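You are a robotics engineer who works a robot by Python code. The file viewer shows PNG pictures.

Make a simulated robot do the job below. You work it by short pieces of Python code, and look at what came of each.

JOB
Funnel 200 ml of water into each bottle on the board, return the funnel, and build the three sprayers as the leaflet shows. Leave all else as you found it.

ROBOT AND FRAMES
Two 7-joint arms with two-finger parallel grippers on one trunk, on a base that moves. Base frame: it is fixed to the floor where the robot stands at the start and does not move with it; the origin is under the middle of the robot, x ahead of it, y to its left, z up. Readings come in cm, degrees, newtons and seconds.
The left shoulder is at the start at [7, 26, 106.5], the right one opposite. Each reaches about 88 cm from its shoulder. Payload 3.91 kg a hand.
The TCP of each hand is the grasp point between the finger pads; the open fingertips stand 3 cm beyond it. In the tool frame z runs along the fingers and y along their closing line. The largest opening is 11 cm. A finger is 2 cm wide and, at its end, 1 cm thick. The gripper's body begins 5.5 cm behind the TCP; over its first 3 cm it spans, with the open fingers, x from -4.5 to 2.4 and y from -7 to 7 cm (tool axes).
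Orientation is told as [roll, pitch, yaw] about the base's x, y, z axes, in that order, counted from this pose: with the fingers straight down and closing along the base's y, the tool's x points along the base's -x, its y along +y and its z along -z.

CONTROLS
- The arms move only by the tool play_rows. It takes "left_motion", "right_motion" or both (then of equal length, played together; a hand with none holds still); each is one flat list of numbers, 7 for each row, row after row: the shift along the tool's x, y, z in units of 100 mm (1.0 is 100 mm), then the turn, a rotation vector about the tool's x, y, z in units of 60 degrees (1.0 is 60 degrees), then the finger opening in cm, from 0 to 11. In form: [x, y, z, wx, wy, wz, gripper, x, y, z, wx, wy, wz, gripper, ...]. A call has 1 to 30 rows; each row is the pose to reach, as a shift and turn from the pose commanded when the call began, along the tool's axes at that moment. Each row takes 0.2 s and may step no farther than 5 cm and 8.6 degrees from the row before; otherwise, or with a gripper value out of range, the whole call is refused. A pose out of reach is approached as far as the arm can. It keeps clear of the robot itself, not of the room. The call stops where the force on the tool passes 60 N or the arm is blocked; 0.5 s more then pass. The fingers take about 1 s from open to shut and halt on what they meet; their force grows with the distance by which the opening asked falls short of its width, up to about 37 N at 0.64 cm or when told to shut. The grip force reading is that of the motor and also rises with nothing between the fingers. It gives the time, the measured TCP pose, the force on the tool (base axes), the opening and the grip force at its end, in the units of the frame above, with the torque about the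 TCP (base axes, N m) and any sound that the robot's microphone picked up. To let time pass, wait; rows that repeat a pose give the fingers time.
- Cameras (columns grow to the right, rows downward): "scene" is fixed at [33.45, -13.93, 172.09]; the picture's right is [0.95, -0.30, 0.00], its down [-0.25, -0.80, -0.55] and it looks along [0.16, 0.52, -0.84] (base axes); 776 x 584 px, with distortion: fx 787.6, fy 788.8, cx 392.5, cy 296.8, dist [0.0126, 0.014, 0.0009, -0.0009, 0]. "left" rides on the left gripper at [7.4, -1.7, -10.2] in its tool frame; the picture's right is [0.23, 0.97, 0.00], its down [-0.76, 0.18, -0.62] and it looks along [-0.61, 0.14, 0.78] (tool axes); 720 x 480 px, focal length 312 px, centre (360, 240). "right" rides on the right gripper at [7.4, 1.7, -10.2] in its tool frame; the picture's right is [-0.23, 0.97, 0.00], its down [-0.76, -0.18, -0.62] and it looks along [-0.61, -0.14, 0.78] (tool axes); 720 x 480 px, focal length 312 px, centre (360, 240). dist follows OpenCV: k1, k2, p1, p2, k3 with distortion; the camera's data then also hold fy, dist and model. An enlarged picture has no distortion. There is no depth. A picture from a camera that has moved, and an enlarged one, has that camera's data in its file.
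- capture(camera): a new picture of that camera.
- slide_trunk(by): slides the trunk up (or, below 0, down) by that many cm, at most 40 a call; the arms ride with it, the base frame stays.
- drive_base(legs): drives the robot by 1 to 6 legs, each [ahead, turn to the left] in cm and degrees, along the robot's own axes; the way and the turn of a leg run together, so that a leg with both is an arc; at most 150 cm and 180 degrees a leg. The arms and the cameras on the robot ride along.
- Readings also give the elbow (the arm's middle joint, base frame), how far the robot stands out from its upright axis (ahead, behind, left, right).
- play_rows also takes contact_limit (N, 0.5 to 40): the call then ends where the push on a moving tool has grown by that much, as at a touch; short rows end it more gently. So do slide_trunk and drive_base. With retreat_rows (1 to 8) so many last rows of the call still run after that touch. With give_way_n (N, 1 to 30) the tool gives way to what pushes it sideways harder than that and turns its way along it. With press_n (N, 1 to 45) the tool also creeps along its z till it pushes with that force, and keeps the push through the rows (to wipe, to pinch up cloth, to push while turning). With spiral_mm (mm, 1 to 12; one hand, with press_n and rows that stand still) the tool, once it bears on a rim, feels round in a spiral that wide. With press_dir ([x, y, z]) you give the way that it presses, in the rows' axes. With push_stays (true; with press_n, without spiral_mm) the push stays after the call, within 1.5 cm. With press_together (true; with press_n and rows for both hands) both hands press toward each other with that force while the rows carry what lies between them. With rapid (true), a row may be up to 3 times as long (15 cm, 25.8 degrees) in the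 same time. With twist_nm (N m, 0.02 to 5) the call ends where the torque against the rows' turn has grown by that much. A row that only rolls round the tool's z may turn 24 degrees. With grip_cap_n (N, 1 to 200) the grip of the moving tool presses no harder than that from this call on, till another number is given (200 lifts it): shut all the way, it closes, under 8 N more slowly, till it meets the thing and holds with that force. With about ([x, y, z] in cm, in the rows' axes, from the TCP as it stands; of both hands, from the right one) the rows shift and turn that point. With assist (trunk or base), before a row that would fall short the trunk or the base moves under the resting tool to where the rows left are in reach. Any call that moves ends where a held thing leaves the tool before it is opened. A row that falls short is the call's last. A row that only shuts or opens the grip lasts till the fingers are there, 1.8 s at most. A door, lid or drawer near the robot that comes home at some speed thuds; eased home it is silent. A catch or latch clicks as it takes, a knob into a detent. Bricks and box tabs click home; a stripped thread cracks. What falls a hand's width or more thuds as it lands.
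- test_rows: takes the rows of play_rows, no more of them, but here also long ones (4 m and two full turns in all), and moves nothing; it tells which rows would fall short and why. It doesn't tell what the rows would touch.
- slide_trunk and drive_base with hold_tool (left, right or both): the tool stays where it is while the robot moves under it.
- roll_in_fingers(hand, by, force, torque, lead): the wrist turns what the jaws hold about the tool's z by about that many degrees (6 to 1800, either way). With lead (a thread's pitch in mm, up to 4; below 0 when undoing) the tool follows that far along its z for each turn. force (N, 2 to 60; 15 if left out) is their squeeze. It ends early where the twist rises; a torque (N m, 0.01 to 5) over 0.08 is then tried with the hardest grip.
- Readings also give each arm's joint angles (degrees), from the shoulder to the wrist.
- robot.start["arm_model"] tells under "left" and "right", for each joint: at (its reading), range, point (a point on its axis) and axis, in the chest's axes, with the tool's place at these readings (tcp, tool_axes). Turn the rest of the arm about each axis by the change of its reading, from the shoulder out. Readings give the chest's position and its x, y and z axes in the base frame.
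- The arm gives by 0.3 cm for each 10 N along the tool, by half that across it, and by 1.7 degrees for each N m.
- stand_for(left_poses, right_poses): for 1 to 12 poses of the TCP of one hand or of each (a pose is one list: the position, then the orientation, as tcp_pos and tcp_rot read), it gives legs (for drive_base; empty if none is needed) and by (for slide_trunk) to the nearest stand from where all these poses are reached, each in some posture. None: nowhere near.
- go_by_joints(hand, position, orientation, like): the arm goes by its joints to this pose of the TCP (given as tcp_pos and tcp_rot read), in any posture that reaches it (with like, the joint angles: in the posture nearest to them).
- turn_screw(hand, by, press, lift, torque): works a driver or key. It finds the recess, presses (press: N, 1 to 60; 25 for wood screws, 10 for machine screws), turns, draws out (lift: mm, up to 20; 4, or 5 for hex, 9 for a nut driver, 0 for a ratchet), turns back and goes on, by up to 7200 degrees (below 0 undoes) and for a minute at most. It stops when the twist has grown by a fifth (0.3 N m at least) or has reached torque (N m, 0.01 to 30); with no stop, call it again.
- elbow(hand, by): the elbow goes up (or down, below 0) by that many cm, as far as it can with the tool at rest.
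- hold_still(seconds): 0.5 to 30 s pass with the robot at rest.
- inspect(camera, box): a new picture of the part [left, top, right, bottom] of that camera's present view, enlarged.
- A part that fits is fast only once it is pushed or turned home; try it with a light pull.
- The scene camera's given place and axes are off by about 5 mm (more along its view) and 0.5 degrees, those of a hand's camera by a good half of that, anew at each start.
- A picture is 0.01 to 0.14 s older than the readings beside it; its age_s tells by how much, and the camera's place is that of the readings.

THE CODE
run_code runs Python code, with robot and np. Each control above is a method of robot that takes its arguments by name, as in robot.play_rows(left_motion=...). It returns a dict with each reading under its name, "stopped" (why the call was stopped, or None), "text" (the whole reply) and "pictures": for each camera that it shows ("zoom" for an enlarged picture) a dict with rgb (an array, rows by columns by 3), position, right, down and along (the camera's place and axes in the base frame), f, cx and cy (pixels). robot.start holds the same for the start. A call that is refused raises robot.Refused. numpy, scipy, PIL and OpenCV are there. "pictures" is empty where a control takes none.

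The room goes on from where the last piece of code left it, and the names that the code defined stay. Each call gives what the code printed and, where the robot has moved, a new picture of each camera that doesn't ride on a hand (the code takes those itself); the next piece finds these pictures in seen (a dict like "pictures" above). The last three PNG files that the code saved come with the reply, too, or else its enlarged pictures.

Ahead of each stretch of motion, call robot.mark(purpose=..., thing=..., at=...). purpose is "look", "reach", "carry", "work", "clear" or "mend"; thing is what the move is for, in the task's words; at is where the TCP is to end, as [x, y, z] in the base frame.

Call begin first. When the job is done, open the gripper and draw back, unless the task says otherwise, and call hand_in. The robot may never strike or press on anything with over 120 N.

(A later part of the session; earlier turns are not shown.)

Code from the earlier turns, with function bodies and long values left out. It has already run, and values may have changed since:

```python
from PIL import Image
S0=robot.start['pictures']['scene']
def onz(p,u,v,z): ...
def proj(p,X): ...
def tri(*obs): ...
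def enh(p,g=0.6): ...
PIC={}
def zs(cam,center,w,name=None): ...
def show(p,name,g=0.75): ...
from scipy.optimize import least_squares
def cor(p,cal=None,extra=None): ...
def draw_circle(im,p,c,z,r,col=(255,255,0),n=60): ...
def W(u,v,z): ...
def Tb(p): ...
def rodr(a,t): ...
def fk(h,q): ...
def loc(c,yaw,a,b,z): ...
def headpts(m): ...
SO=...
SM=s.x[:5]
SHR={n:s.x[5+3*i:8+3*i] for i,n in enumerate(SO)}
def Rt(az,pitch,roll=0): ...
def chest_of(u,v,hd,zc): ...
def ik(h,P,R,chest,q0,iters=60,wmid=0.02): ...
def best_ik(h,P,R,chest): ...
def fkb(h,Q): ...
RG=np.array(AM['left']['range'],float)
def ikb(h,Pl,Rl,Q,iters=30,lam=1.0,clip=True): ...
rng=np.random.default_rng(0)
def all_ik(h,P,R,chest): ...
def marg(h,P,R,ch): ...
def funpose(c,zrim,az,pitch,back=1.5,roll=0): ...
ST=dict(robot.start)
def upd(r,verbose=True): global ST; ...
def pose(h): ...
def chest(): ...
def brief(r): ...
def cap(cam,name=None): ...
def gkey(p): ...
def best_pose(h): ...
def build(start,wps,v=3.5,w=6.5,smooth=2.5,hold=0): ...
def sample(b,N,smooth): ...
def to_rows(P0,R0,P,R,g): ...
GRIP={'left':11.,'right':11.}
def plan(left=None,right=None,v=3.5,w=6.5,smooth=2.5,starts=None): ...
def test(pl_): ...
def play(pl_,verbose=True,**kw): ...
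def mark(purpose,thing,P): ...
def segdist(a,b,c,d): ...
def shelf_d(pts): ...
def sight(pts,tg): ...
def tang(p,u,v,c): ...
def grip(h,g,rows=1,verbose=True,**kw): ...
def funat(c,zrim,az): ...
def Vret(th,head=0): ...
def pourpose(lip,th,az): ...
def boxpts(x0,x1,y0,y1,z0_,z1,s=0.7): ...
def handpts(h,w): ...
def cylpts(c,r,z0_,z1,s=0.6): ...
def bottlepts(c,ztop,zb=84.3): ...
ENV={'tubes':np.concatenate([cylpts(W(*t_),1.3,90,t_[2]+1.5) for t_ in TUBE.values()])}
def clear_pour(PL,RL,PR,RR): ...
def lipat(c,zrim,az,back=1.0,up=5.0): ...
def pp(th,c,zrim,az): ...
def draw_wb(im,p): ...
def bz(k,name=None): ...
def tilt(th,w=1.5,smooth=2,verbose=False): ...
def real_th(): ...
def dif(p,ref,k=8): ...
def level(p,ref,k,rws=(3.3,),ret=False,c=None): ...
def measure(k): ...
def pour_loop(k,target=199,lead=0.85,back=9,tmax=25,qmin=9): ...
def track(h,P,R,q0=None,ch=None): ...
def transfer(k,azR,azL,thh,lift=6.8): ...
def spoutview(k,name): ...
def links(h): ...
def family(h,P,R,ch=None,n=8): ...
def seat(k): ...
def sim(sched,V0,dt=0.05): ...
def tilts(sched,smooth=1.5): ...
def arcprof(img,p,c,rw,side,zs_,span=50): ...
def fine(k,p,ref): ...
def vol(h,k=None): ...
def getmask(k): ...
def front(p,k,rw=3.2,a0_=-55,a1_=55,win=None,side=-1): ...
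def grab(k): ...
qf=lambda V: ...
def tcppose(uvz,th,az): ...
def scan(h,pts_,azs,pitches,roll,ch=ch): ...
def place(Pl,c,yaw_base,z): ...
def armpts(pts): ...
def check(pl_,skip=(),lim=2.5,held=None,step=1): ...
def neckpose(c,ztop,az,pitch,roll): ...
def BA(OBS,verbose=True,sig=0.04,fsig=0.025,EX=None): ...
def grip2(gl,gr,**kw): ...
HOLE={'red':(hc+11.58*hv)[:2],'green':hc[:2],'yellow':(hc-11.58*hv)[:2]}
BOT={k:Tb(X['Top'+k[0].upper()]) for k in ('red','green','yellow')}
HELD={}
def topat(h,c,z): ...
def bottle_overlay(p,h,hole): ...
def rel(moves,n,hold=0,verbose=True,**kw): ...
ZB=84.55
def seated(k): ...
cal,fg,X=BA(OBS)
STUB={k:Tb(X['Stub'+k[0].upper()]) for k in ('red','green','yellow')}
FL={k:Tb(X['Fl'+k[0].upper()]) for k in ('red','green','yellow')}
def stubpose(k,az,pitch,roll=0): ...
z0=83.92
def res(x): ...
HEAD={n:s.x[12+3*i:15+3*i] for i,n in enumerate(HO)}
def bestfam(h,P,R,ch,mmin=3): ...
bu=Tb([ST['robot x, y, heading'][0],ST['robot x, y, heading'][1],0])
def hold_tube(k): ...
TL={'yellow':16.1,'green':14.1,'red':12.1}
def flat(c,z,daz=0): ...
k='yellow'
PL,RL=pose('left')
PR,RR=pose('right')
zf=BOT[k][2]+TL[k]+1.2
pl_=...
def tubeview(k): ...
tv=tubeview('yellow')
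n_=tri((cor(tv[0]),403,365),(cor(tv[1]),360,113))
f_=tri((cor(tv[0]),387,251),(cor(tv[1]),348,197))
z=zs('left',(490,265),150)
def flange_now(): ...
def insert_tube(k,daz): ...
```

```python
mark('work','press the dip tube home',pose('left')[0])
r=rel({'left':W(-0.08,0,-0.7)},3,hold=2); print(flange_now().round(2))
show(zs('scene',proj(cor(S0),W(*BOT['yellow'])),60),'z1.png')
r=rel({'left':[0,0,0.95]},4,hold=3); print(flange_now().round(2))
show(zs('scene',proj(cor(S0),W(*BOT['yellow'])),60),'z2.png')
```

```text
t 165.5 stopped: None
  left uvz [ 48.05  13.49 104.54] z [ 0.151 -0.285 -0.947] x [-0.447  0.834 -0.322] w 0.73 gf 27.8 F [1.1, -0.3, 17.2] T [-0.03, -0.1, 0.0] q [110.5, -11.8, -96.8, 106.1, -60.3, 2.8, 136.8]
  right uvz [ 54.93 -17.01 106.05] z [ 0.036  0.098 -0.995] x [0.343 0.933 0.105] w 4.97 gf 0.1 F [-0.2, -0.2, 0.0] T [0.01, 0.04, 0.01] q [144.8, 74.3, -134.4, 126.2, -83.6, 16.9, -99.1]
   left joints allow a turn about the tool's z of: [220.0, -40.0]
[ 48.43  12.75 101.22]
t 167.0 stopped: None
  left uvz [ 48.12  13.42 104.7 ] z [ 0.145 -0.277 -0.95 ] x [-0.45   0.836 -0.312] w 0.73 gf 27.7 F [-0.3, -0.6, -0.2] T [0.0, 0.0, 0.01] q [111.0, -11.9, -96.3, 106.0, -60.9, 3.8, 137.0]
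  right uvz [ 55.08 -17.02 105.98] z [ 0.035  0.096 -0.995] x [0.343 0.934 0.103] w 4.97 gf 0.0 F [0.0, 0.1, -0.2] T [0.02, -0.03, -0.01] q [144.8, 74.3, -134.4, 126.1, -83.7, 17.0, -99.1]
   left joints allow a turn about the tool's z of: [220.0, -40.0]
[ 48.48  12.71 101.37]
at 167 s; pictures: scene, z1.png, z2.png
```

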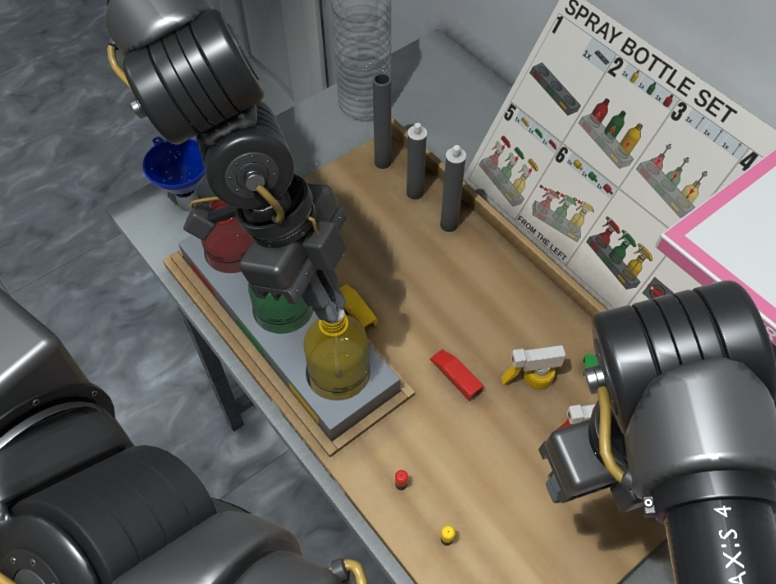

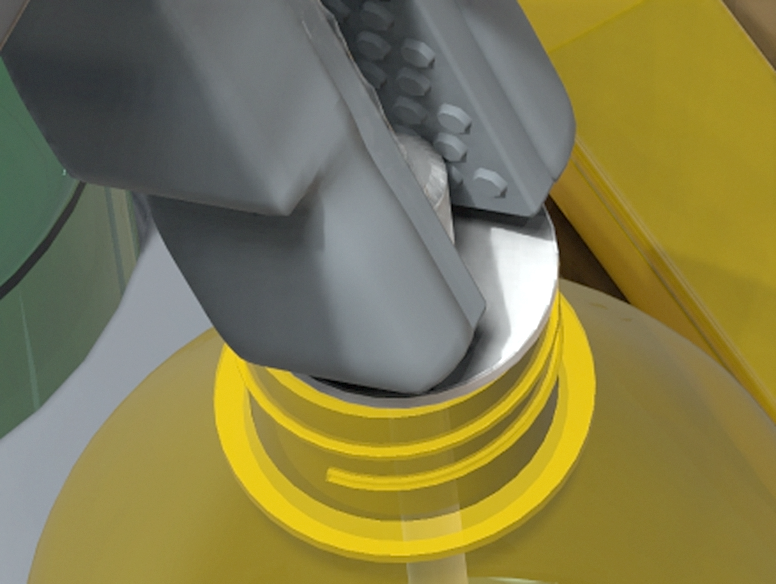

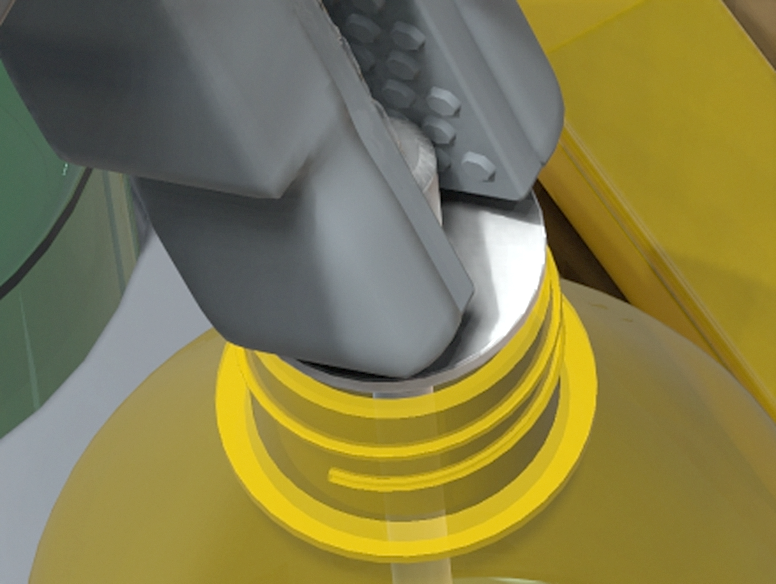

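```python
r=rel({'left':[0,0,-0.32]},1,verbose=False)
mark('clear','dip tube',pose('left')[0]+[0,0,5]); r=grip('left',3,verbose=False)
def capped(k): ENV[k]=np.concatenate([bottlepts(W(*BOT[k]),BOT[k][2],ZB),cylpts(W(*BOT[k]),.43,BOT[k][2],BOT[k][2]+1.7,.3)])
capped('yellow'); ENV['tube_yellow']=cylpts(W(*STUB['yellow']),1.3,85,100)
for k,uv in (('red',(204,78)),('green',(566,441))):
    print(k,Tb(onz(cor(PIC['s_rg']),*uv,BOT[k][2]-0.05)).round(2),BOT[k].round(2)); BOT[k]=Tb(onz(cor(PIC['s_rg']),*uv,BOT[k][2]-0.05))
def to_stub(k,az,pitch):
    Pt,Rt_=stubpose(k,az,pitch); Pt=Pt-0.15*Rt_[:,0]*[1,1,0]; PL,RL=pose('left')
    return plan(left=[dict(P=PL+[0,0,4.5],v=2),dict(P=Pt-4*Rt_[:,2]+[0,0,3],R=Rt_,g=3.3),dict(P=Pt-1.5*Rt_[:,2]+[0,0,0.5],v=2),dict(P=Pt,v=1)],smooth=2.5)
for pitch in (72,66,60):
    R=Rt(-45,pitch); print(pitch,[int(marg('left',W(*p),R,chest())) for p in ((75,24,101.3),(75,24,118),(48,25,118),(48,25,102.5))])
pl_=to_stub('green',-45,66); check(pl_); r=test(pl_)
```

```text
red [48.41 35.99 96.96] [48.44 36.02 97.01]
green [48.39 24.38 98.85] [48.45 24.44 98.9 ]
72 [4, 2, 18, 17]
66 [11, 8, 16, 16]
60 [17, 14, 14, 14]
clear {'lh-yellow': (1.1, 0), 'lh-tube_green': (0.7, 17)}
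   left margin [55. 11. 35. 38. 22. 95. 35.] end q [ 101.  -11. -112.   52.  -52.   19.  106.] elbow [ 47.  45. 129.]
18 rows: every row is in reach
at 168 s; pictures: scene
```

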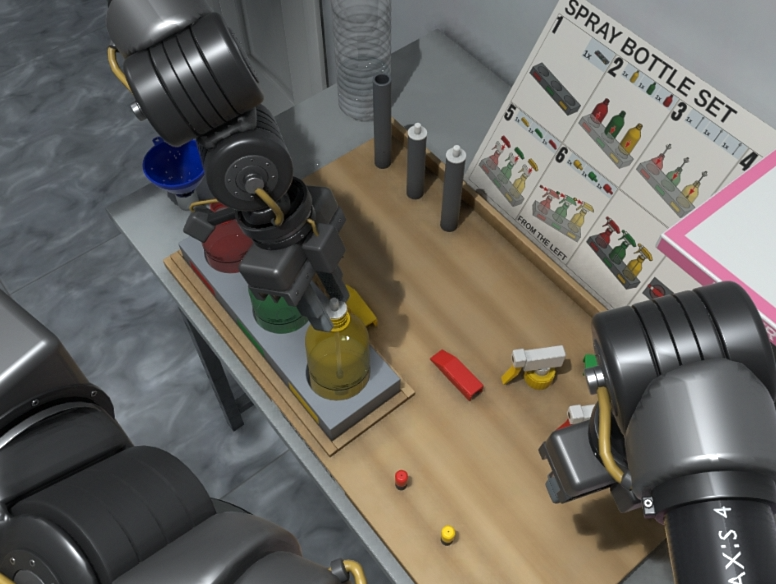

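```python
mark('reach','dip tube for the green bottle',pl_['left'][2][-1]); r=play(pl_)
def stubcheck(k):
    z=zs('left',(360,200),200); im=enh(z,0.75).copy(); draw_circle(im,z,W(*FL[k]),FL[k][2],1.31); Image.fromarray(im).save('z1.png')
    P,R=pose('left'); print('stub in tool',(R.T@(W(*STUB[k])-P)).round(2),(R.T@(W(*FL[k])-P)).round(2))
stubcheck('green')
```

```text
t 172.1 stopped: None
  left uvz [ 74.97  24.11 101.2 ] z [ 0.284 -0.287 -0.915] x [-0.651  0.642 -0.404] w 3.23 gf 0.1 F [0.2, -0.5, -1.1] T [0.0, -0.02, 0.01] q [100.7, -11.2, -111.4, 51.3, -52.8, 18.8, 104.6]
  right uvz [ 55.07 -17.03 105.96] z [ 0.035  0.096 -0.995] x [0.343 0.934 0.103] w 4.97 gf 0.0 F [0.0, -0.3, 0.3] T [0.01, 0.01, -0.04] q [144.8, 74.3, -134.4, 126.1, -83.6, 16.9, -99.1]
   left joints allow a turn about the tool's z of: [310.0, -130.0]
  err left [ 0.08  0.01 -0.16] [-0.05  0.34  0.28]
stub in tool [-0.06 -0.06  1.93] [ 0.5  -0.05  3.19]
at 172 s; pictures: scene, z1.png
```

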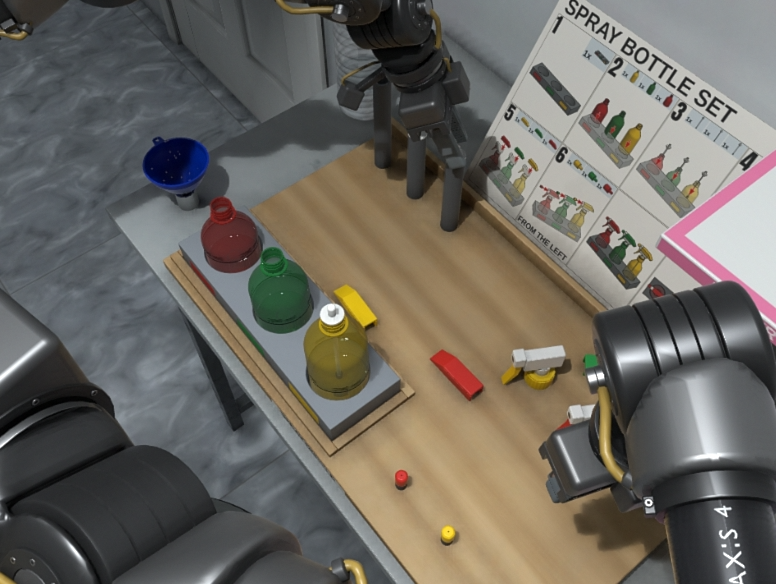

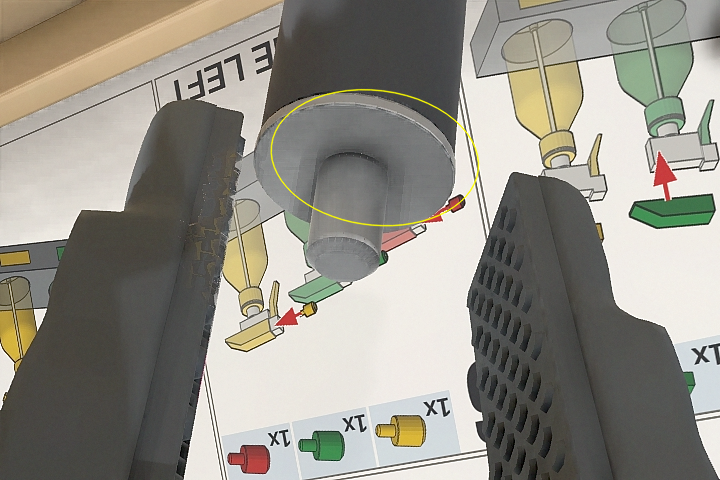

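```python
R=pose('left')[1]; d=R.T@np.array([0,0,0.2])+[0,-0.1,0]
r=upd(robot.play_rows(left_motion=[*map(float,d/10),0,0,0,3.2, *map(float,d/10),0,0,0,0.],grip_cap_n=15)); GRIP['left']=0
def carry_tube(k,daz):
    hold_tube(k); PL,RL=pose('left'); zf=BOT[k][2]+TL[k]+1.0
    pl_=plan(left=[dict(P=PL+[0,0,3],v=1.5),dict(P=PL+[0,0,TL[k]+3.2],v=3.2),flat(BOT[k][:2]+[3,0],zf+1.5,daz),dict(flat(BOT[k],zf,daz),v=1.5)],smooth=3)
    tubeP=(cylpts(W(*FL[k]),0.5,FL[k][2]-TL[k],FL[k][2])-PL)@RL
    check(pl_,held={'left':tubeP},skip=('tube_'+k,)); r=test(pl_)
    if 'short' not in r['text'] and 0.5<ST['left_width']<1.0:
        mark('carry','dip tube for the %s bottle'%k,pl_['left'][2][-1]); play(pl_); return tubeview(k)
tv=carry_tube('green',-10)
```

```text
t 174.0 stopped: None
  left uvz [ 74.92  24.02 101.49] z [ 0.283 -0.288 -0.915] x [-0.65   0.644 -0.404] w 0.78 gf 21.3 F [-0.5, -1.6, 0.4] T [-0.02, 0.02, 0.01] q [100.9, -11.3, -111.2, 51.2, -53.1, 19.0, 104.5]
  right uvz [ 55.04 -17.05 105.97] z [ 0.036  0.098 -0.995] x [0.343 0.933 0.105] w 4.97 gf 0.1 F [0.2, -0.8, -0.3] T [-0.01, -0.01, 0.0] q [144.8, 74.3, -134.4, 126.1, -83.6, 16.9, -99.1]
   left joints allow a turn about the tool's z of: [310.0, -130.0]
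clear {'lheld-green': (1.3, 17)}
   left margin [51.  9. 36. 23. 15. 81. 30.] end q [119.  10. -83. 121. -68.  13. 142.] elbow [ 41.  58. 141.]
19 rows: every row is in reach
t 178.1 stopped: None
  left uvz [ 47.74  25.06 117.25] z [ 0.235 -0.324 -0.916] x [-0.531  0.747 -0.4  ] w 0.78 gf 21.6 F [-0.7, -0.6, -1.2] T [-0.02, -0.04, 0.0] q [121.2, 10.2, -85.7, 121.1, -65.2, 12.7, 143.4]
  right uvz [ 55.07 -17.01 105.97] z [ 0.035  0.096 -0.995] x [0.343 0.934 0.103] w 4.97 gf 0.0 F [-0.8, 0.3, -0.9] T [0.03, 0.03, 0.0] q [144.8, 74.3, -134.4, 126.1, -83.7, 17.0, -99.1]
   left joints allow a turn about the tool's z of: [320.0, -30.0]
  err left [-0.2   0.01 -0.11] [ 0.43 -0.26  0.3 ]
model tip [48.28 24.53 99.73] [48.39 24.38 98.85]
at 178 s; pictures: scene, z1.png, z2.png
```

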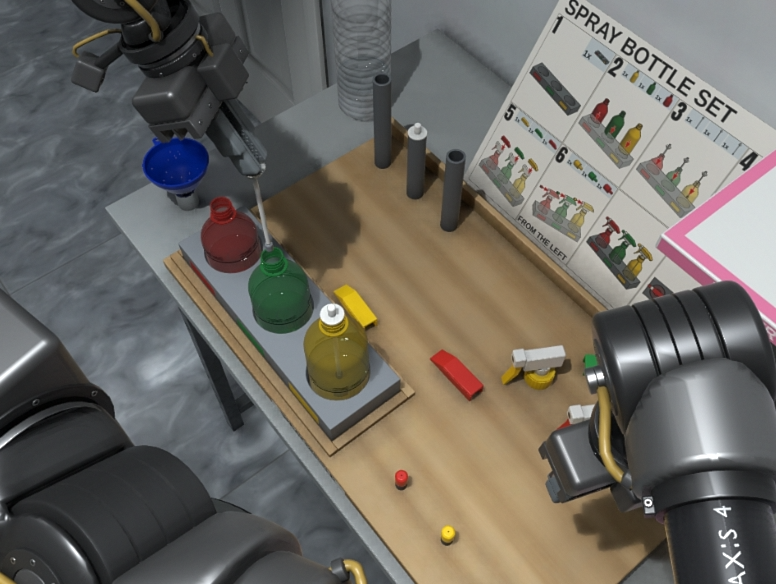

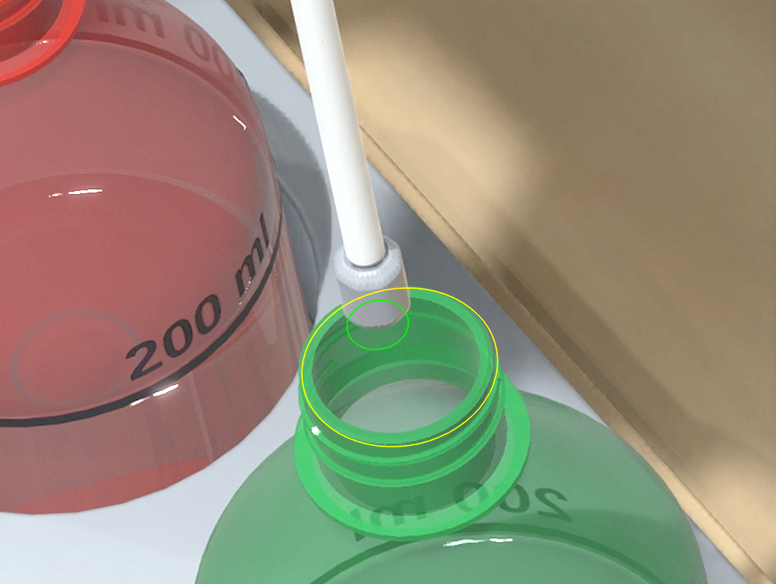

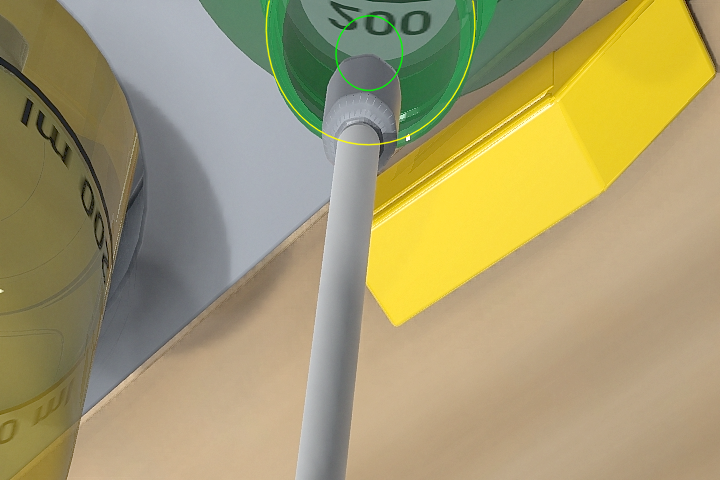

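```python
f_=tri((cor(tv[0]),367,258),(cor(tv[1]),360,135)); print('filter top',Tb(f_[0]).round(2),f_[1],BOT['green'])
def drop_tube(k,daz):
    zt=BOT[k][2]
    pl_=plan(left=[dict(flat(BOT[k],zt+TL[k]-2,daz),v=1.5),dict(flat(BOT[k],zt+3.5,daz),v=3),dict(flat(BOT[k],zt+1.5,daz),v=1.2)],smooth=2)
    mark('carry','dip tube for the %s bottle'%k,flat(BOT[k],zt+0.2,daz)['P']); r=play(pl_,False); print('flange',flange_now().round(2),r['left_contact_force'])
    r=play(plan(left=[dict(flat(BOT[k],zt-0.3,daz),v=0.35)],smooth=0.5),False,contact_limit=6); f=flange_now(); print('flange',f.round(2),'neck',BOT[k].round(2),r['stopped'])
    if f[2]-zt<0.6:
        mark('clear','dip tube',pose('left')[0]+[0,0,5]); grip('left',3,verbose=False); capped(k); ENV['tube_'+k]=cylpts(W(*STUB[k]),1.3,85,FL[k][2]-0.15); return True
if np.linalg.norm(Tb(f_[0])[:2]-BOT['green'][:2])<0.45 and drop_tube('green',-10):
    FL['red'][2]+=0.08
    pl_=to_stub('red',-45,70); check(pl_); r=test(pl_)
    if 'short' not in r['text']:
        mark('reach','dip tube for the red bottle',pl_['left'][2][-1]); r=play(pl_); stubcheck('red')
    FL['red'][2]-=0.08
```

```text
filter top [ 48.33  24.44 101.28] [0.03, 0.03] [48.39243756 24.38377537 98.84931946]
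flange [ 48.62  24.29 100.27] [0.7, -0.8, 0.1]
flange [48.31 24.41 98.95] neck [48.39 24.38 98.85] stopped in row 6 (left hand): the force on the tool changed by as much as was asked; the commanded pose now lies on the row's line, as far along as the tool got
clear {'lh-green': (0.9, 0), 'lh-tube_yellow': (2.1, 16), 'lh-tube_red': (0.7, 16)}
   left margin [61. 18. 36. 19. 21. 94. 31.] end q [  99.   -5. -111.   53.  -57.   19.   98.] elbow [ 47.  49. 128.]
17 rows: every row is in reach
t 186.6 stopped: None
  left uvz [74.91 31.71 99.35] z [ 0.241 -0.238 -0.941] x [-0.669  0.662 -0.339] w 3.28 gf 0.0 F [0.4, -0.4, 0.0] T [0.02, -0.01, -0.02] q [98.5, -4.3, -109.2, 52.5, -58.4, 17.7, 96.5]
  right uvz [ 55.08 -17.02 105.96] z [ 0.035  0.096 -0.995] x [0.343 0.934 0.103] w 4.97 gf 0.0 F [0.2, -0.6, 0.1] T [0.0, -0.02, -0.03] q [144.7, 74.3, -134.5, 126.2, -83.6, 16.8, -99.1]
   left joints allow a turn about the tool's z of: [300.0, -100.0]
  err left [-0.08  0.23 -0.15] [0.14 0.14 0.3 ]
stub in tool [-0.23 -0.11  2.11] [ 0.22 -0.12  3.27]
at 187 s; pictures: scene, z1.png
```

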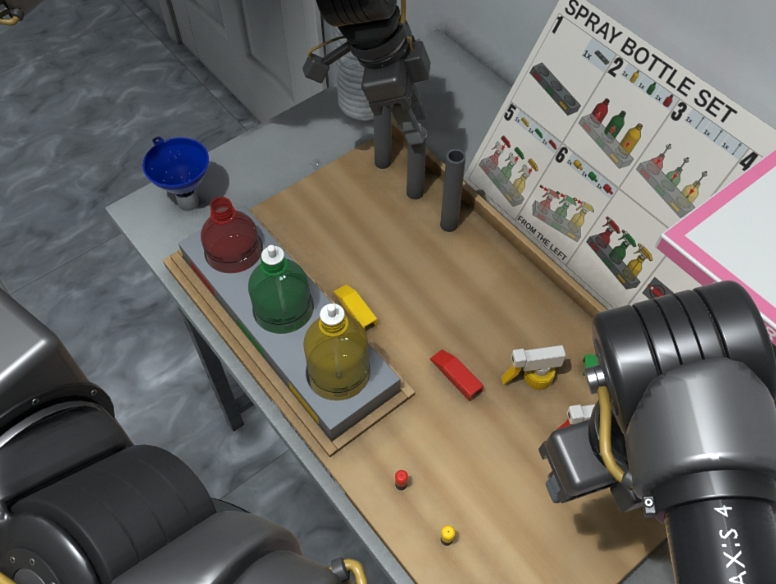

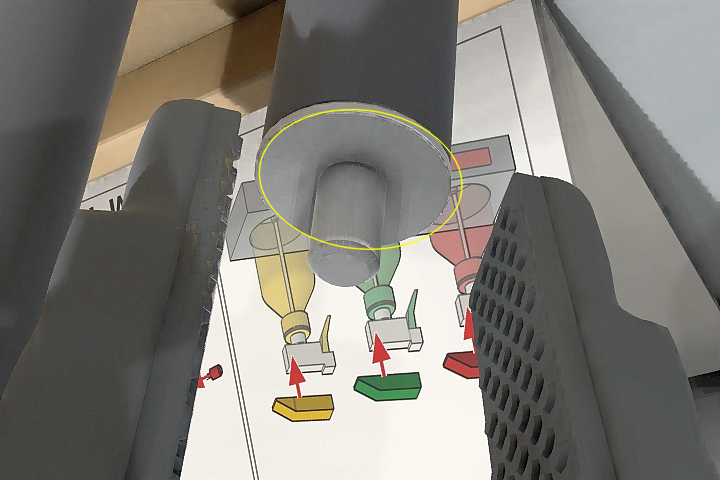

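```python
R=pose('left')[1]; d=R.T@np.array([0,0,0.1])+[0,-0.12,0]
r=upd(robot.play_rows(left_motion=[*map(float,d/10),0,0,0,0.],grip_cap_n=15)); GRIP['left']=0
tv=carry_tube('red',-15)
```

```text
t 187.9 stopped: None
  left uvz [74.95 31.65 99.66] z [ 0.241 -0.238 -0.941] x [-0.669  0.662 -0.339] w 1.3 gf 0.0 F [-0.4, 0.3, -0.3] T [0.02, -0.05, -0.06] q [99.6, -4.5, -111.5, 53.4, -56.6, 19.2, 98.3]
  right uvz [ 55.07 -17.05 105.96] z [ 0.036  0.098 -0.995] x [0.343 0.933 0.105] w 4.97 gf 0.1 F [0.7, -0.9, 0.0] T [-0.03, 0.01, -0.02] q [144.9, 74.3, -134.4, 126.1, -83.8, 17.0, -99.1]
   left joints allow a turn about the tool's z of: [300.0, -100.0]
clear {'lheld-red': (1.3, 18)}
   left margin [53. 17. 36. 17. 15. 84. 46.] end q [116.  27. -89. 127. -68.  16. 126.] elbow [ 37.  68. 138.]
19 rows: every row is in reach
at 188 s; pictures: scene
```

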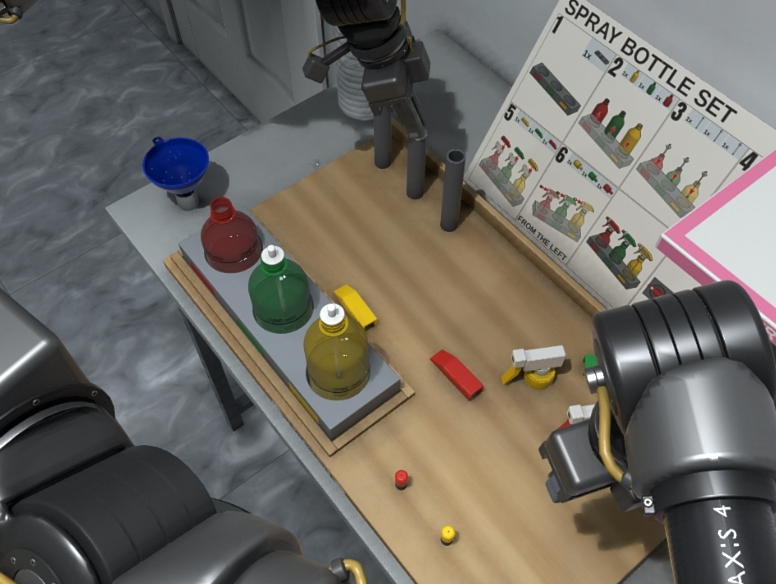

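```python
r=grip('left',0,grip_cap_n=15)
tv=carry_tube('red',-15)
```

```text
t 188.5 stopped: None
  left uvz [74.92 31.65 99.65] z [ 0.238 -0.238 -0.941] x [-0.669  0.662 -0.337] w 0.79 gf 15.6 F [-0.6, -0.7, 0.9] T [0.01, 0.03, 0.04] q [99.6, -4.5, -111.5, 53.3, -56.6, 19.3, 98.3]
  right uvz [ 55.06 -17.02 105.97] z [ 0.035  0.096 -0.995] x [0.343 0.934 0.103] w 4.97 gf 0.1 F [0.4, 0.5, 0.2] T [-0.05, 0.02, 0.02] q [144.9, 74.3, -134.4, 126.1, -83.8, 17.0, -99.1]
   left joints allow a turn about the tool's z of: [300.0, -100.0]
clear {'lheld-red': (1.3, 18)}
   left margin [53. 17. 35. 17. 15. 84. 46.] end q [116.  27. -89. 127. -68.  16. 126.] elbow [ 37.  68. 138.]
19 rows: every row is in reach
t 192.7 stopped: None
  left uvz [ 47.85  36.68 113.36] z [ 0.176 -0.291 -0.94 ] x [-0.479  0.809 -0.34 ] w 0.79 gf 14.9 F [0.1, -0.3, -0.3] T [-0.01, 0.03, -0.05] q [116.5, 26.7, -89.3, 127.9, -67.4, 15.1, 126.8]
  right uvz [ 55.06 -17.01 105.98] z [ 0.035  0.096 -0.995] x [0.343 0.934 0.103] w 4.97 gf 0.1 F [0.7, -0.2, 0.3] T [-0.01, 0.03, -0.03] q [144.9, 74.3, -134.4, 126.1, -83.7, 17.0, -99.1]
   left joints allow a turn about the tool's z of: [300.0, -40.0]
  err left [-0.13 -0.05 -0.23] [-0.03 -0.34  0.4 ]
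model tip [48.38 35.94 97.73] [48.41 35.99 96.96]
at 193 s; pictures: scene, z1.png, z2.png
```

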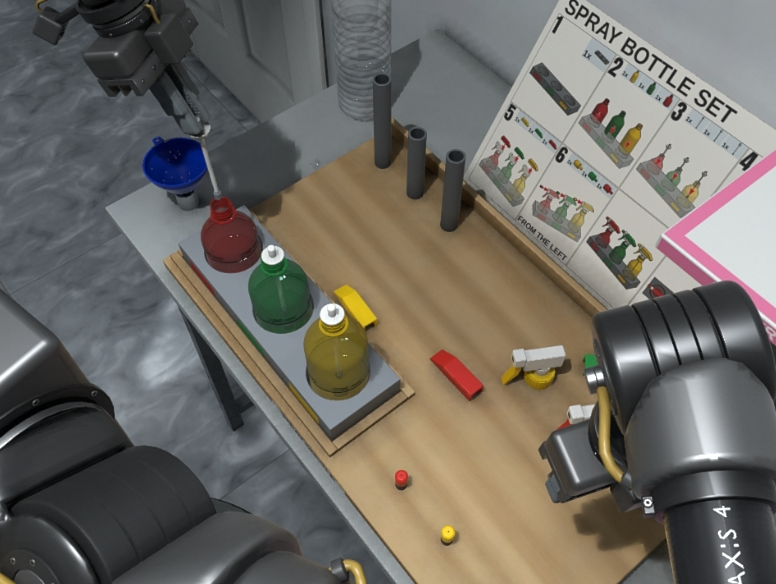

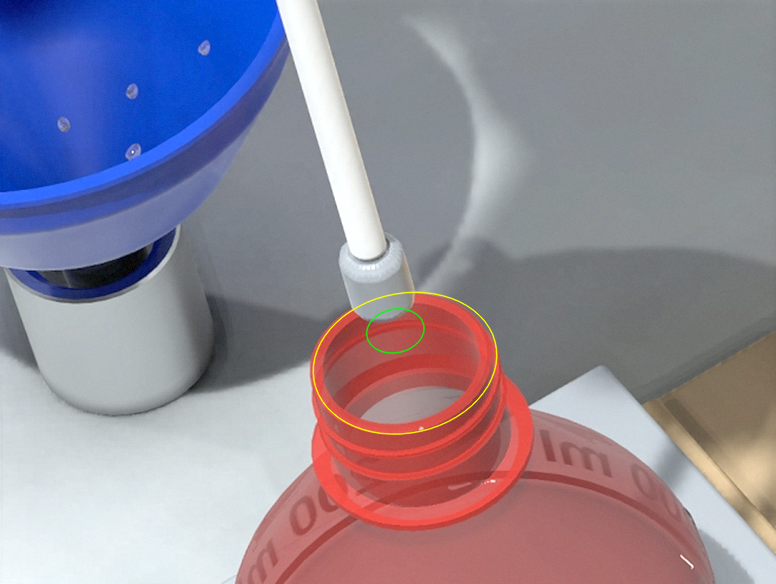

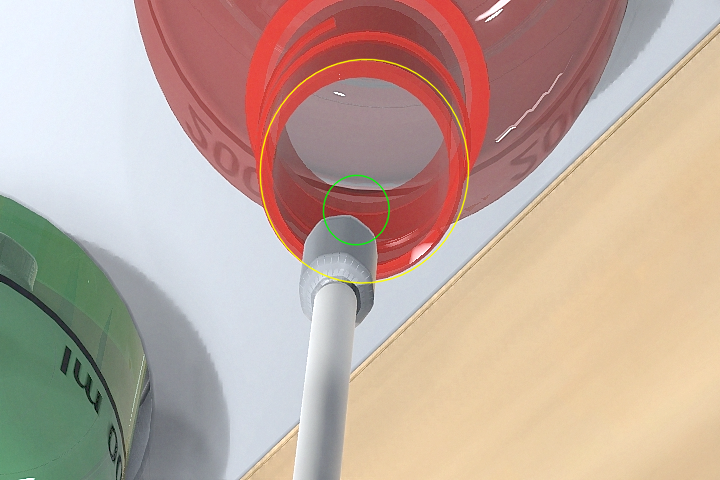

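```python
f_=tri((cor(tv[0]),368,250),(cor(tv[1]),337,293)); print('filter top',Tb(f_[0]).round(2),f_[1],BOT['red'])
if np.linalg.norm(Tb(f_[0])[:2]-BOT['red'][:2])<0.45: print(drop_tube('red',-15))
show(zs('left',(365,165),200),'z1.png'); PIC['s_3']=zs('scene',(277,265),190); show(PIC['s_3'],'z2.png')
```

```text
filter top [48.28 35.85 99.61] [0.01, 0.01] [48.4060541  35.99423886 96.95681698]
flange [48.26 35.86 98.54] [-0.9, -0.5, -1.1]
flange [48.56 36.07 96.91] neck [48.41 35.99 96.96] stopped in row 6 (left hand): the force on the tool changed by as much as was asked; the commanded pose now lies on the row's line, as far along as the tool got
True
at 197 s; pictures: scene, z1.png, z2.png
```

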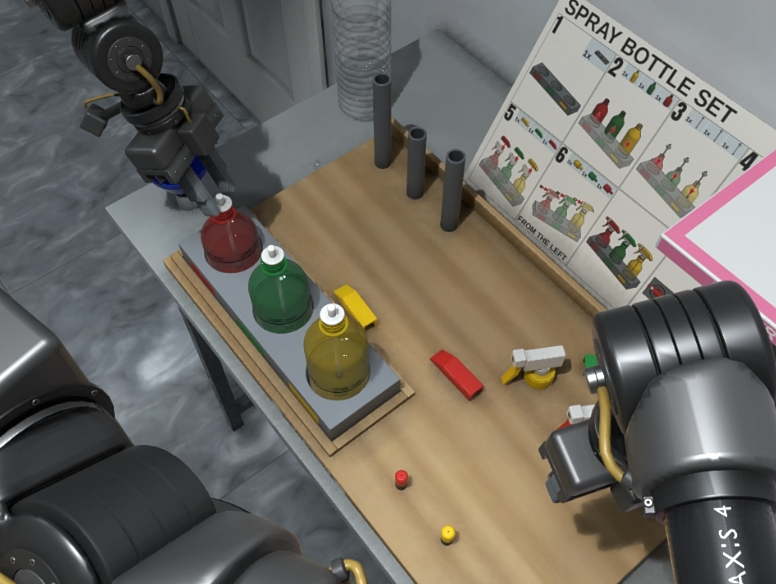

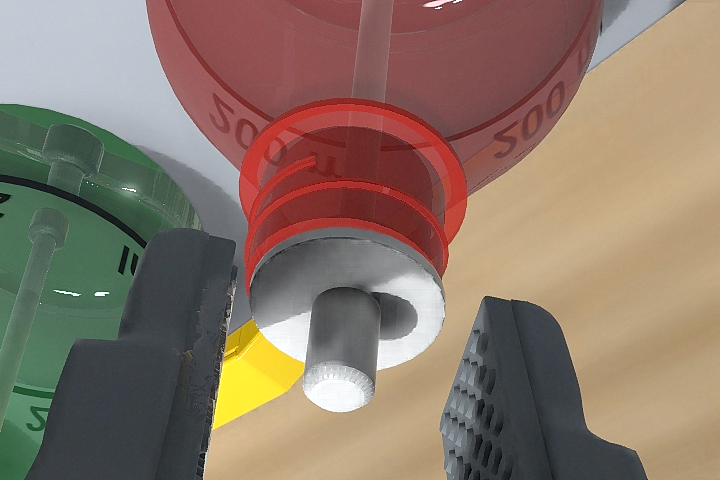

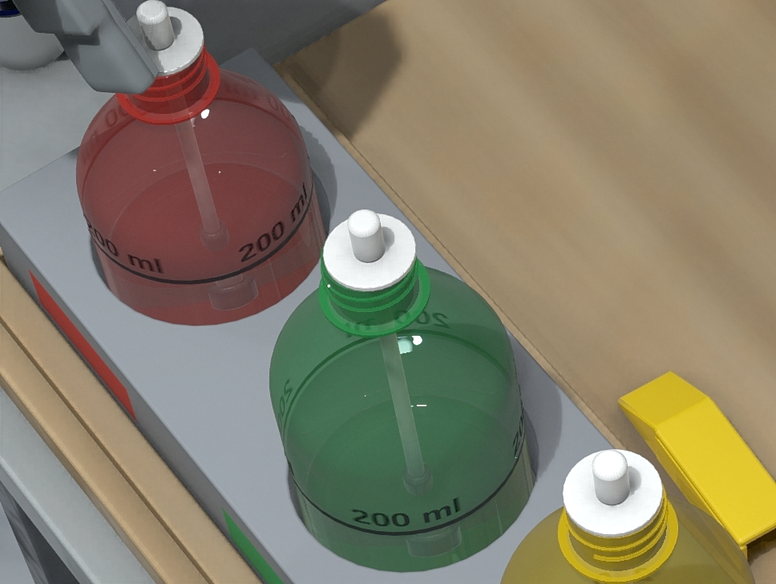

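```python
QS=RG[:,0]+(RG[:,1]-RG[:,0])*rng.random((250,7))
cp0,cR0=chest(); ch=(np.array([cp0[0],cp0[1],141.]),cR0)
for k in ('red','green','yellow'):
    R=Rt(HEAD[k][2]-21.1-180,90,0); P=np.array([*HEAD[k][:2],z0+7]); print('pick',k); family('right',P,R,ch,n=6)
for v_,zz in ((36,103),(24.4,105),(12.8,107)):
    for az in (-30,-90):
        print('place',v_,az); family('right',W(48.45,v_,zz),Rt(az,90,0),ch,n=5)
```

```text
pick red
    [  20.    8.   19.   80.    3. -101.   20.] 14.0 elbow [ 38.  -6. 107.] w [ 61.  -9. 108.] shelf 10.0
    [  25.    6.   35.   74.  -50. -102.   58.] 13.0 elbow [ 40.  -6. 108.] w [ 62. -14. 108.] shelf 10.0
    [ 43.  41. -46.  64. -82. -34. 140.] 2.0 elbow [ 48. -22. 121.] w [ 70. -15. 116.] shelf 3.0
    [ 56.  46. -77.  68. -70. -17. 150.] 14.0 elbow [ 50. -23. 126.] w [ 70. -13. 117.] shelf 1.0
    [ 66.  46. -97.  71. -61.  -8. 157.] 15.0 elbow [ 52. -23. 129.] w [ 69. -12. 118.] shelf 1.0
    [  85.    2.  141.   76.   39.    5. -130.] 6.0 elbow [ 58.   1. 135.] w [ 68. -11. 118.] shelf 0.0
pick green
    [ 22.  13.  29.  74.   1. -99.  11.] 16.0 elbow [ 39. -10. 108.] w [ 61. -18. 109.] shelf 10.0
    [ 27.  15.  42.  66. -57. -99.  55.] 16.0 elbow [ 41. -11. 110.] w [ 62. -23. 109.] shelf 10.0
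    [ 38.  45. -29.  55. -82. -38. 121.] 2.0 elbow [ 46. -25. 120.] w [ 69. -25. 116.] shelf 4.0
    [  63.    4.   92.   59.   75.  -23. -107.] 9.0 elbow [ 55.  -2. 124.] w [ 71. -18. 117.] shelf 1.0
    [  69.   52. -107.   66.  -55.    1.  149.] 23.0 elbow [ 50. -26. 131.] w [ 68. -20. 118.] shelf 1.0
    [  86.   45. -147.   72.  -31.   13.  168.] 0.0 elbow [ 54. -23. 136.] w [ 67. -19. 117.] shelf 1.0
pick yellow
    [  21.    4.    9.   81.    2. -102.   32.] 13.0 elbow [ 38.  -3. 107.] w [ 61.  -2. 108.] shelf 13.0
    [  23.    7.   -6.   77.   45. -103.    2.] 12.0 elbow [ 39.  -4. 108.] w [ 62.   2. 108.] shelf 12.0
    [ 47.  33. -52.  65. -84. -36. 151.] 0.0 elbow [ 50. -16. 120.] w [ 71.  -6. 116.] shelf 3.0
    [ 59. -19.  78.  67.  78. -27. -89.] 4.0 elbow [ 50.  12. 122.] w [ 70.   1. 117.] shelf 11.0
    [  68.   37. -100.   72.  -63.  -10.  168.] 4.0 elbow [ 55. -17. 128.] w [ 69.  -3. 118.] shelf 2.0
    [  87.   27. -146.   79.  -33.    7. -170.] 1.0 elbow [ 58. -11. 137.] w [ 68.  -1. 118.] shelf 5.0
place 36 -30
    [  80.  -11. -101.   84.  -80.   -8. -132.] 4.0 elbow [ 54.  14. 134.] w [ 50.  36. 130.] shelf 28.0
    [  83.  -12. -106.   85.  -75.   -5. -131.] 9.0 elbow [ 54.  14. 136.] w [ 49.  36. 130.] shelf 29.0
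    [  88.  -13. -113.   87.  -68.   -1. -127.] 10.0 elbow [ 54.  15. 139.] w [ 49.  36. 130.] shelf 31.0
    [  92.  -15. -118.   88.  -62.    3. -125.] 8.0 elbow [ 54.  16. 141.] w [ 48.  36. 130.] shelf 33.0
    [ 104.  -23. -137.   91.  -37.   12. -113.] 0.0 elbow [ 50.  20. 147.] w [ 47.  35. 130.] shelf 40.0
place 36 -90
    [ 77. -10. -97.  83. -84. -12. -74.] 0.0 elbow [ 54.  14. 133.] w [ 50.  36. 130.] shelf 28.0
    [  82.  -11. -104.   85.  -77.   -6.  -71.] 7.0 elbow [ 54.  14. 135.] w [ 49.  36. 130.] shelf 29.0
    [  85.  -12. -108.   86.  -73.   -4.  -70.] 11.0 elbow [ 54.  14. 137.] w [ 49.  36. 130.] shelf 30.0
    [  95.  -17. -123.   89.  -55.    6.  -62.] 6.0 elbow [ 53.  17. 143.] w [ 48.  36. 130.] shelf 35.0
    [ 102.  -22. -134.   91.  -41.   11.  -55.] 1.0 elbow [ 51.  19. 146.] w [ 47.  35. 130.] shelf 39.0
place 24.4 -30
    [  81.    6.  -99.  110.  -84.  -12. -123.] 0.0 elbow [ 58.   3. 135.] w [ 50.  25. 132.] shelf 19.0
    [  84.    6. -103.  110.  -80.  -10. -123.] 4.0 elbow [ 58.   4. 136.] w [ 50.  25. 132.] shelf 20.0
    [  96.    1. -119.  112.  -61.   -5. -119.] 23.0 elbow [ 58.   6. 143.] w [ 49.  25. 132.] shelf 27.0
    [ 104.   -5. -132.  113.  -45.   -2. -115.] 15.0 elbow [ 56.  10. 148.] w [ 49.  25. 132.] shelf 33.0
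    [ 112.  -13. -144.  114.  -29.    0. -111.] 3.0 elbow [ 53.  14. 152.] w [ 48.  24. 132.] shelf 37.0
place 24.4 -90
    [  82.    6. -100.  110.  -82.  -11.  -63.] 2.0 elbow [ 58.   3. 135.] w [ 50.  25. 132.] shelf 20.0
    [  86.    5. -105.  111.  -77.   -9.  -62.] 7.0 elbow [ 58.   4. 137.] w [ 50.  25. 132.] shelf 21.0
    [  97.    0. -121.  112.  -58.   -5.  -59.] 23.0 elbow [ 58.   7. 144.] w [ 49.  25. 132.] shelf 28.0
    [ 104.   -5. -132.  113.  -45.   -2.  -56.] 15.0 elbow [ 56.   9. 148.] w [ 49.  25. 132.] shelf 33.0
    [ 107.   -7. -136.  114.  -40.   -1.  -54.] 11.0 elbow [ 55.  11. 150.] w [ 49.  24. 132.] shelf 35.0
place 12.8 -30
    [  84.   23. -100.  129.  -84.  -12. -121.] 0.0 elbow [ 59.  -8. 137.] w [ 50.  14. 134.] shelf 16.0
    [  91.   21. -110.  129.  -74.  -12. -121.] 10.0 elbow [ 59.  -7. 141.] w [ 50.  14. 134.] shelf 20.0
    [  97.   19. -119.  129.  -65.  -11. -121.] 15.0 elbow [ 59.  -5. 144.] w [ 50.  14. 134.] shelf 23.0
    [ 104.   14. -131.  130.  -52.  -11. -121.] 14.0 elbow [ 58.  -3. 148.] w [ 50.  14. 134.] shelf 26.0
    [ 112.    6. -145.  130.  -35.  -11. -120.] 2.0 elbow [ 57.   2. 153.] w [ 50.  14. 134.] shelf 28.0
place 12.8 -90
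    [  84.   23. -101.  129.  -83.  -12.  -61.] 1.0 elbow [ 59.  -8. 137.] w [ 50.  14. 134.] shelf 17.0
    [  94.   20. -114.  129.  -70.  -12.  -61.] 14.0 elbow [ 59.  -6. 142.] w [ 50.  14. 134.] shelf 21.0
    [ 100.   17. -123.  130.  -60.  -11.  -61.] 14.0 elbow [ 59.  -5. 145.] w [ 50.  14. 134.] shelf 24.0
    [ 106.   13. -133.  130.  -50.  -11.  -60.] 14.0 elbow [ 58.  -2. 149.] w [ 50.  14. 134.] shelf 27.0
    [ 108.   11. -137.  130.  -45.  -11.  -60.] 10.0 elbow [ 58.  -1. 150.] w [ 50.  14. 134.] shelf 28.0
at 197 s; pictures: none, as the robot has not moved
```

```python
QS=RG[:,0]+(RG[:,1]-RG[:,0])*rng.random((120,7))
def outfam(P,R,ch):
    Q,m,pts=all_ik('right',P,R,ch)
    if Q is None: return 'none'
    # elbow-out family: J6 moderate, elbow to the right of the shoulder-wrist line
    ok=[i for i in range(len(Q)) if m[i]>0 and abs(Q[i,5])<75 and np.cross(pts[i,4]-pts[i,1],pts[i,3]-pts[i,1])[2]<0]
    if not ok: return 'none'
    i=ok[0]; return 'm%.0f sh%.0f-%.0f'%(m[i],min(shelf_d(pts[j]) for j in ok),max(shelf_d(pts[j]) for j in ok))
for du,hd,zc in ((0,12.5,122.4),(0,12.5,131),(-5,12.5,122.4),(-5,12.5,131),(-5,20,128)):
    ch=chest_of(bu[0]+du*np.cos(np.radians(12.5)),bu[1]+du*np.sin(np.radians(12.5)),hd,zc); print('stand',du,hd,zc)
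    R=Rt(-30.4,60,180); print('  pick',[outfam(np.array([*HEAD[k][:2],z0+5.0])-1.2*R[:,2],R,ch) for k in ('red','green','yellow')])
    for az,pt in ((60,60),(30,60),(0,60),(-30,60),(30,90),(-90,90)):
        R=Rt(az,pt,180); print('  place',az,pt,[outfam(W(48.45,v_,zz)-1.2*R[:,2],R,ch).split()[0] for v_,zz in ((36,101),(24.4,103),(12.8,105))])
    print('  hold',[(pt,[int(marg('left',W(46.5,v_,zz),Rt(-10,pt,0),ch)) for v_,zz in ((36,90.5),(24.5,91.5),(12.9,92.5))]) for pt in (5,25)])
```

```text
stand 0 12.5 122.4
  pick ['m15 sh8-9', 'm20 sh9-9', 'm12 sh8-9']
  place 60 60 ['m21', 'm3', 'none']
  place 30 60 ['m9', 'm3', 'none']
  place 0 60 ['m0', 'm9', 'none']
  place -30 60 ['none', 'm5', 'm0']
  place 30 90 ['m13', 'm23', 'm8']
  place -90 90 ['m12', 'm23', 'm8']
  hold [(5, [16, 23, 12]), (25, [7, 14, 7])]
stand 0 12.5 131
  pick ['m23 sh7-8', 'm30 sh8-10', 'm14 sh8-9']
  place 60 60 ['m22', 'm6', 'none']
  place 30 60 ['m6', 'm6', 'none']
  place 0 60 ['none', 'm4', 'none']
  place -30 60 ['none', 'm0', 'm2']
  place 30 90 ['m12', 'm25', 'm8']
  place -90 90 ['m9', 'm25', 'm8']
  hold [(5, [32, 28, 15]), (25, [22, 26, 11])]
stand -5 12.5 122.4
  pick ['m17 sh9-9', 'm23 sh9-10', 'm11 sh11-12']
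  place 60 60 ['m23', 'm12', 'm1']
  place 30 60 ['m13', 'm11', 'none']
  place 0 60 ['m3', 'm14', 'm0']
  place -30 60 ['none', 'm8', 'm8']
  place 30 90 ['m11', 'm26', 'm18']
  place -90 90 ['m12', 'm23', 'm17']
  hold [(5, [21, 27, 13]), (25, [13, 18, 14])]
stand -5 12.5 131
  pick ['m26 sh8-9', 'm30 sh9-12', 'm19 sh10-12']
  place 60 60 ['m26', 'm15', 'm3']
  place 30 60 ['m10', 'm14', 'none']
  place 0 60 ['m1', 'm9', 'm2']
  place -30 60 ['none', 'm4', 'm9']
  place 30 90 ['m11', 'm25', 'm15']
  place -90 90 ['m9', 'm23', 'm19']
  hold [(5, [37, 27, 15]), (25, [27, 28, 12])]
stand -5 20 128
  pick ['m21 sh8-8', 'm30 sh9-9', 'm14 sh9-11']
  place 60 60 ['m25', 'm6', 'none']
  place 30 60 ['m13', 'm5', 'none']
  place 0 60 ['m6', 'm11', 'none']
  place -30 60 ['m0', 'm10', 'm2']
  place 30 90 ['m17', 'm21', 'm10']
  place -90 90 ['m19', 'm22', 'm10']
  hold [(5, [35, 29, 12]), (25, [27, 25, 9])]
at 197 s; pictures: none, as the robot has not moved
```

```python
def res(x):
    L1,L2,w,h,ht=x[:5]; r=[]
    for i,(n,(p,pts,sg)) in enumerate(SO.items()):
        c=x[5+3*i:7+3*i]; yaw=x[7+3*i]
        P=[loc(c,yaw,a,b*sg,z0+z) for a,b,z in [(0,w,h),(0,-w,h),(-L1,w,h),(-L1,-w,h),(-L2,w,ht),(-L2,-w,ht),(0,w,0),(0,-w,0)]]
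        r+=list(((proj(cor(p),P)-np.array(pts))/78).ravel())
    return r
s=least_squares(res,np.concatenate([SM]+[SHR[n] for n in SO])); SM=s.x[:5]; SHR={n:s.x[5+3*i:8+3*i] for i,n in enumerate(SO)}
print(SM.round(2),{n:(Tb(loc(SHR[n],SHR[n][2],-2.5,0,0)).round(2),round(SHR[n][2]-21.1,1)) for n in SHR})
NOZ={k:Tb(X['N'+k[0]]) for k in ('red','yellow','green')}
for du,hd,zc in ((-10,12.5,122.4),(-10,12.5,130),(-13,12.5,124),(-10,20,124)):
    ch=chest_of(bu[0]+du*np.cos(np.radians(12.5)),bu[1]+du*np.sin(np.radians(12.5)),hd,zc); print('stand',du,hd,zc)
    for pt in (60,70):
        R=Rt(-30.4,pt,180); print('  pick',pt,[outfam(np.array([*HEAD[k][:2],z0+5.0])-1.2*R[:,2],R,ch) for k in ('red','green','yellow')])
    for az,pt in ((60,62),(30,62),(0,62),(-30,62),(30,90),(-90,90),(90,90),(90,45)):
        R=Rt(az,pt,180); print('  place',az,pt,[outfam(W(48.45,v_+(5 if az==90 else 0),zz)-1.2*R[:,2],R,ch).split()[0] for v_,zz in ((36,101),(24.4,103),(12.8,105))])
    print('  shrouds',[outfam(loc(SHR[k],SHR[k][2],-2.5,0,87.2),Rt(az,pt,180),ch) for k,az,pt in (('red',90,90),('yellow',85,90),('green',-46,70))])
    print('  nozzles',[(az,pt,[outfam(W(*NOZ[k])-2.2*Rt(az,pt,180)[:,2],Rt(az,pt,180),ch).split()[0] for k in NOZ]) for az,pt in ((90,45),(-90,45),(0,45),(0,90))])
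    print('  hold',[(pt,[int(marg('left',W(46.5,v_,zz),Rt(-10,pt,0),ch)) for v_,zz in ((36,90.5),(24.5,91.5),(12.9,92.5))]) for pt in (5,25)])
```

```text
[5.08 7.53 1.02 1.81 0.3 ] {'yellow': (array([56.51, 19.29,  0.  ]), np.float64(-95.4)), 'red': (array([60.56,  3.69,  0.  ]), np.float64(-89.5)), 'green': (array([75.44, -6.05,  0.  ]), np.float64(134.4))}
stand -10 12.5 122.4
  pick 60 ['m20 sh9-11', 'm24 sh10-11', 'm14 sh13-15']
  pick 70 ['m18 sh6-8', 'm22 sh7-8', 'm19 sh10-13']
  place 60 62 ['m26', 'm23', 'm12']
  place 30 62 ['m12', 'm21', 'm8']
  place 0 62 ['m6', 'm18', 'm10']
  place -30 62 ['none', 'm10', 'm9']
  place 30 90 ['m10', 'm17', 'm25']
  place -90 90 ['m10', 'm20', 'm13']
  place 90 90 ['none', 'm16', 'm20']
  place 90 45 ['m34', 'm31', 'm21']
  shrouds ['m23 sh12-14', 'm23 sh19-22', 'm19 sh8-17']
  nozzles [(90, 45, ['m29', 'm34', 'm24']), (-90, 45, ['none', 'm1', 'none']), (0, 45, ['none', 'none', 'm6']), (0, 90, ['m15', 'm18', 'm17'])]
  hold [(5, [28, 30, 14]), (25, [21, 26, 16])]
stand -10 12.5 130
  pick 60 ['m27 sh9-10', 'm29 sh10-15', 'm21 sh12-15']
  pick 70 ['m26 sh6-8', 'm29 sh7-9', 'm19 sh9-12']
  place 60 62 ['m27', 'm25', 'm13']
  place 30 62 ['m13', 'm24', 'm9']
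  place 0 62 ['m4', 'm16', 'm8']
  place -30 62 ['none', 'm9', 'm9']
  place 30 90 ['m10', 'm20', 'm17']
  place -90 90 ['m9', 'm20', 'm16']
  place 90 90 ['none', 'm19', 'm20']
  place 90 45 ['m34', 'm35', 'm24']
  shrouds ['m20 sh12-13', 'm22 sh20-24', 'm37 sh8-17']
  nozzles [(90, 45, ['m37', 'm30', 'm23']), (-90, 45, ['none', 'none', 'none']), (0, 45, ['m14', 'm14', 'm17']), (0, 90, ['m22', 'm23', 'm23'])]
  hold [(5, [40, 30, 16]), (25, [32, 30, 15])]
stand -13 12.5 124
  pick 60 ['m23 sh9-11', 'm28 sh10-11', 'm18 sh13-16']
  pick 70 ['m19 sh6-8', 'm25 sh7-8', 'm23 sh11-14']
  place 60 62 ['m27', 'm29', 'm18']
  place 30 62 ['m17', 'm24', 'm14']
  place 0 62 ['m6', 'm18', 'm14']
  place -30 62 ['none', 'm11', 'm8']
  place 30 90 ['m7', 'm24', 'm21']
  place -90 90 ['m7', 'm17', 'm12']
  place 90 90 ['none', 'm18', 'm25']
  place 90 45 ['m33', 'm38', 'm28']
  shrouds ['m22 sh13-15', 'm23 sh22-25', 'm29 sh9-16']
  nozzles [(90, 45, ['m36', 'm34', 'm24']), (-90, 45, ['none', 'none', 'none']), (0, 45, ['none', 'm8', 'm11']), (0, 90, ['m17', 'm19', 'm19'])]
  hold [(5, [34, 31, 16]), (25, [28, 27, 17])]
stand -10 20 124
  pick 60 ['m21 sh9-10', 'm25 sh9-10', 'm15 sh12-13']
  pick 70 ['m21 sh6-8', 'm24 sh6-8', 'm18 sh9-11']
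  place 60 62 ['m26', 'm15', 'm5']
  place 30 62 ['m18', 'm14', 'm1']
  place 0 62 ['m9', 'm17', 'm2']
  place -30 62 ['m3', 'm9', 'm6']
  place 30 90 ['m16', 'm26', 'm20']
  place -90 90 ['m19', 'm20', 'm13']
  place 90 90 ['m12', 'm25', 'm21']
  place 90 45 ['m40', 'm24', 'm14']
  shrouds ['m19 sh11-12', 'm25 sh15-19', 'm17 sh7-8']
  nozzles [(90, 45, ['m27', 'm33', 'm34']), (-90, 45, ['m3', 'none', 'none']), (0, 45, ['none', 'm1', 'm6']), (0, 90, ['m16', 'm15', 'm19'])]
  hold [(5, [35, 28, 11]), (25, [28, 25, 9])]
at 197 s; pictures: none, as the robot has not moved
```

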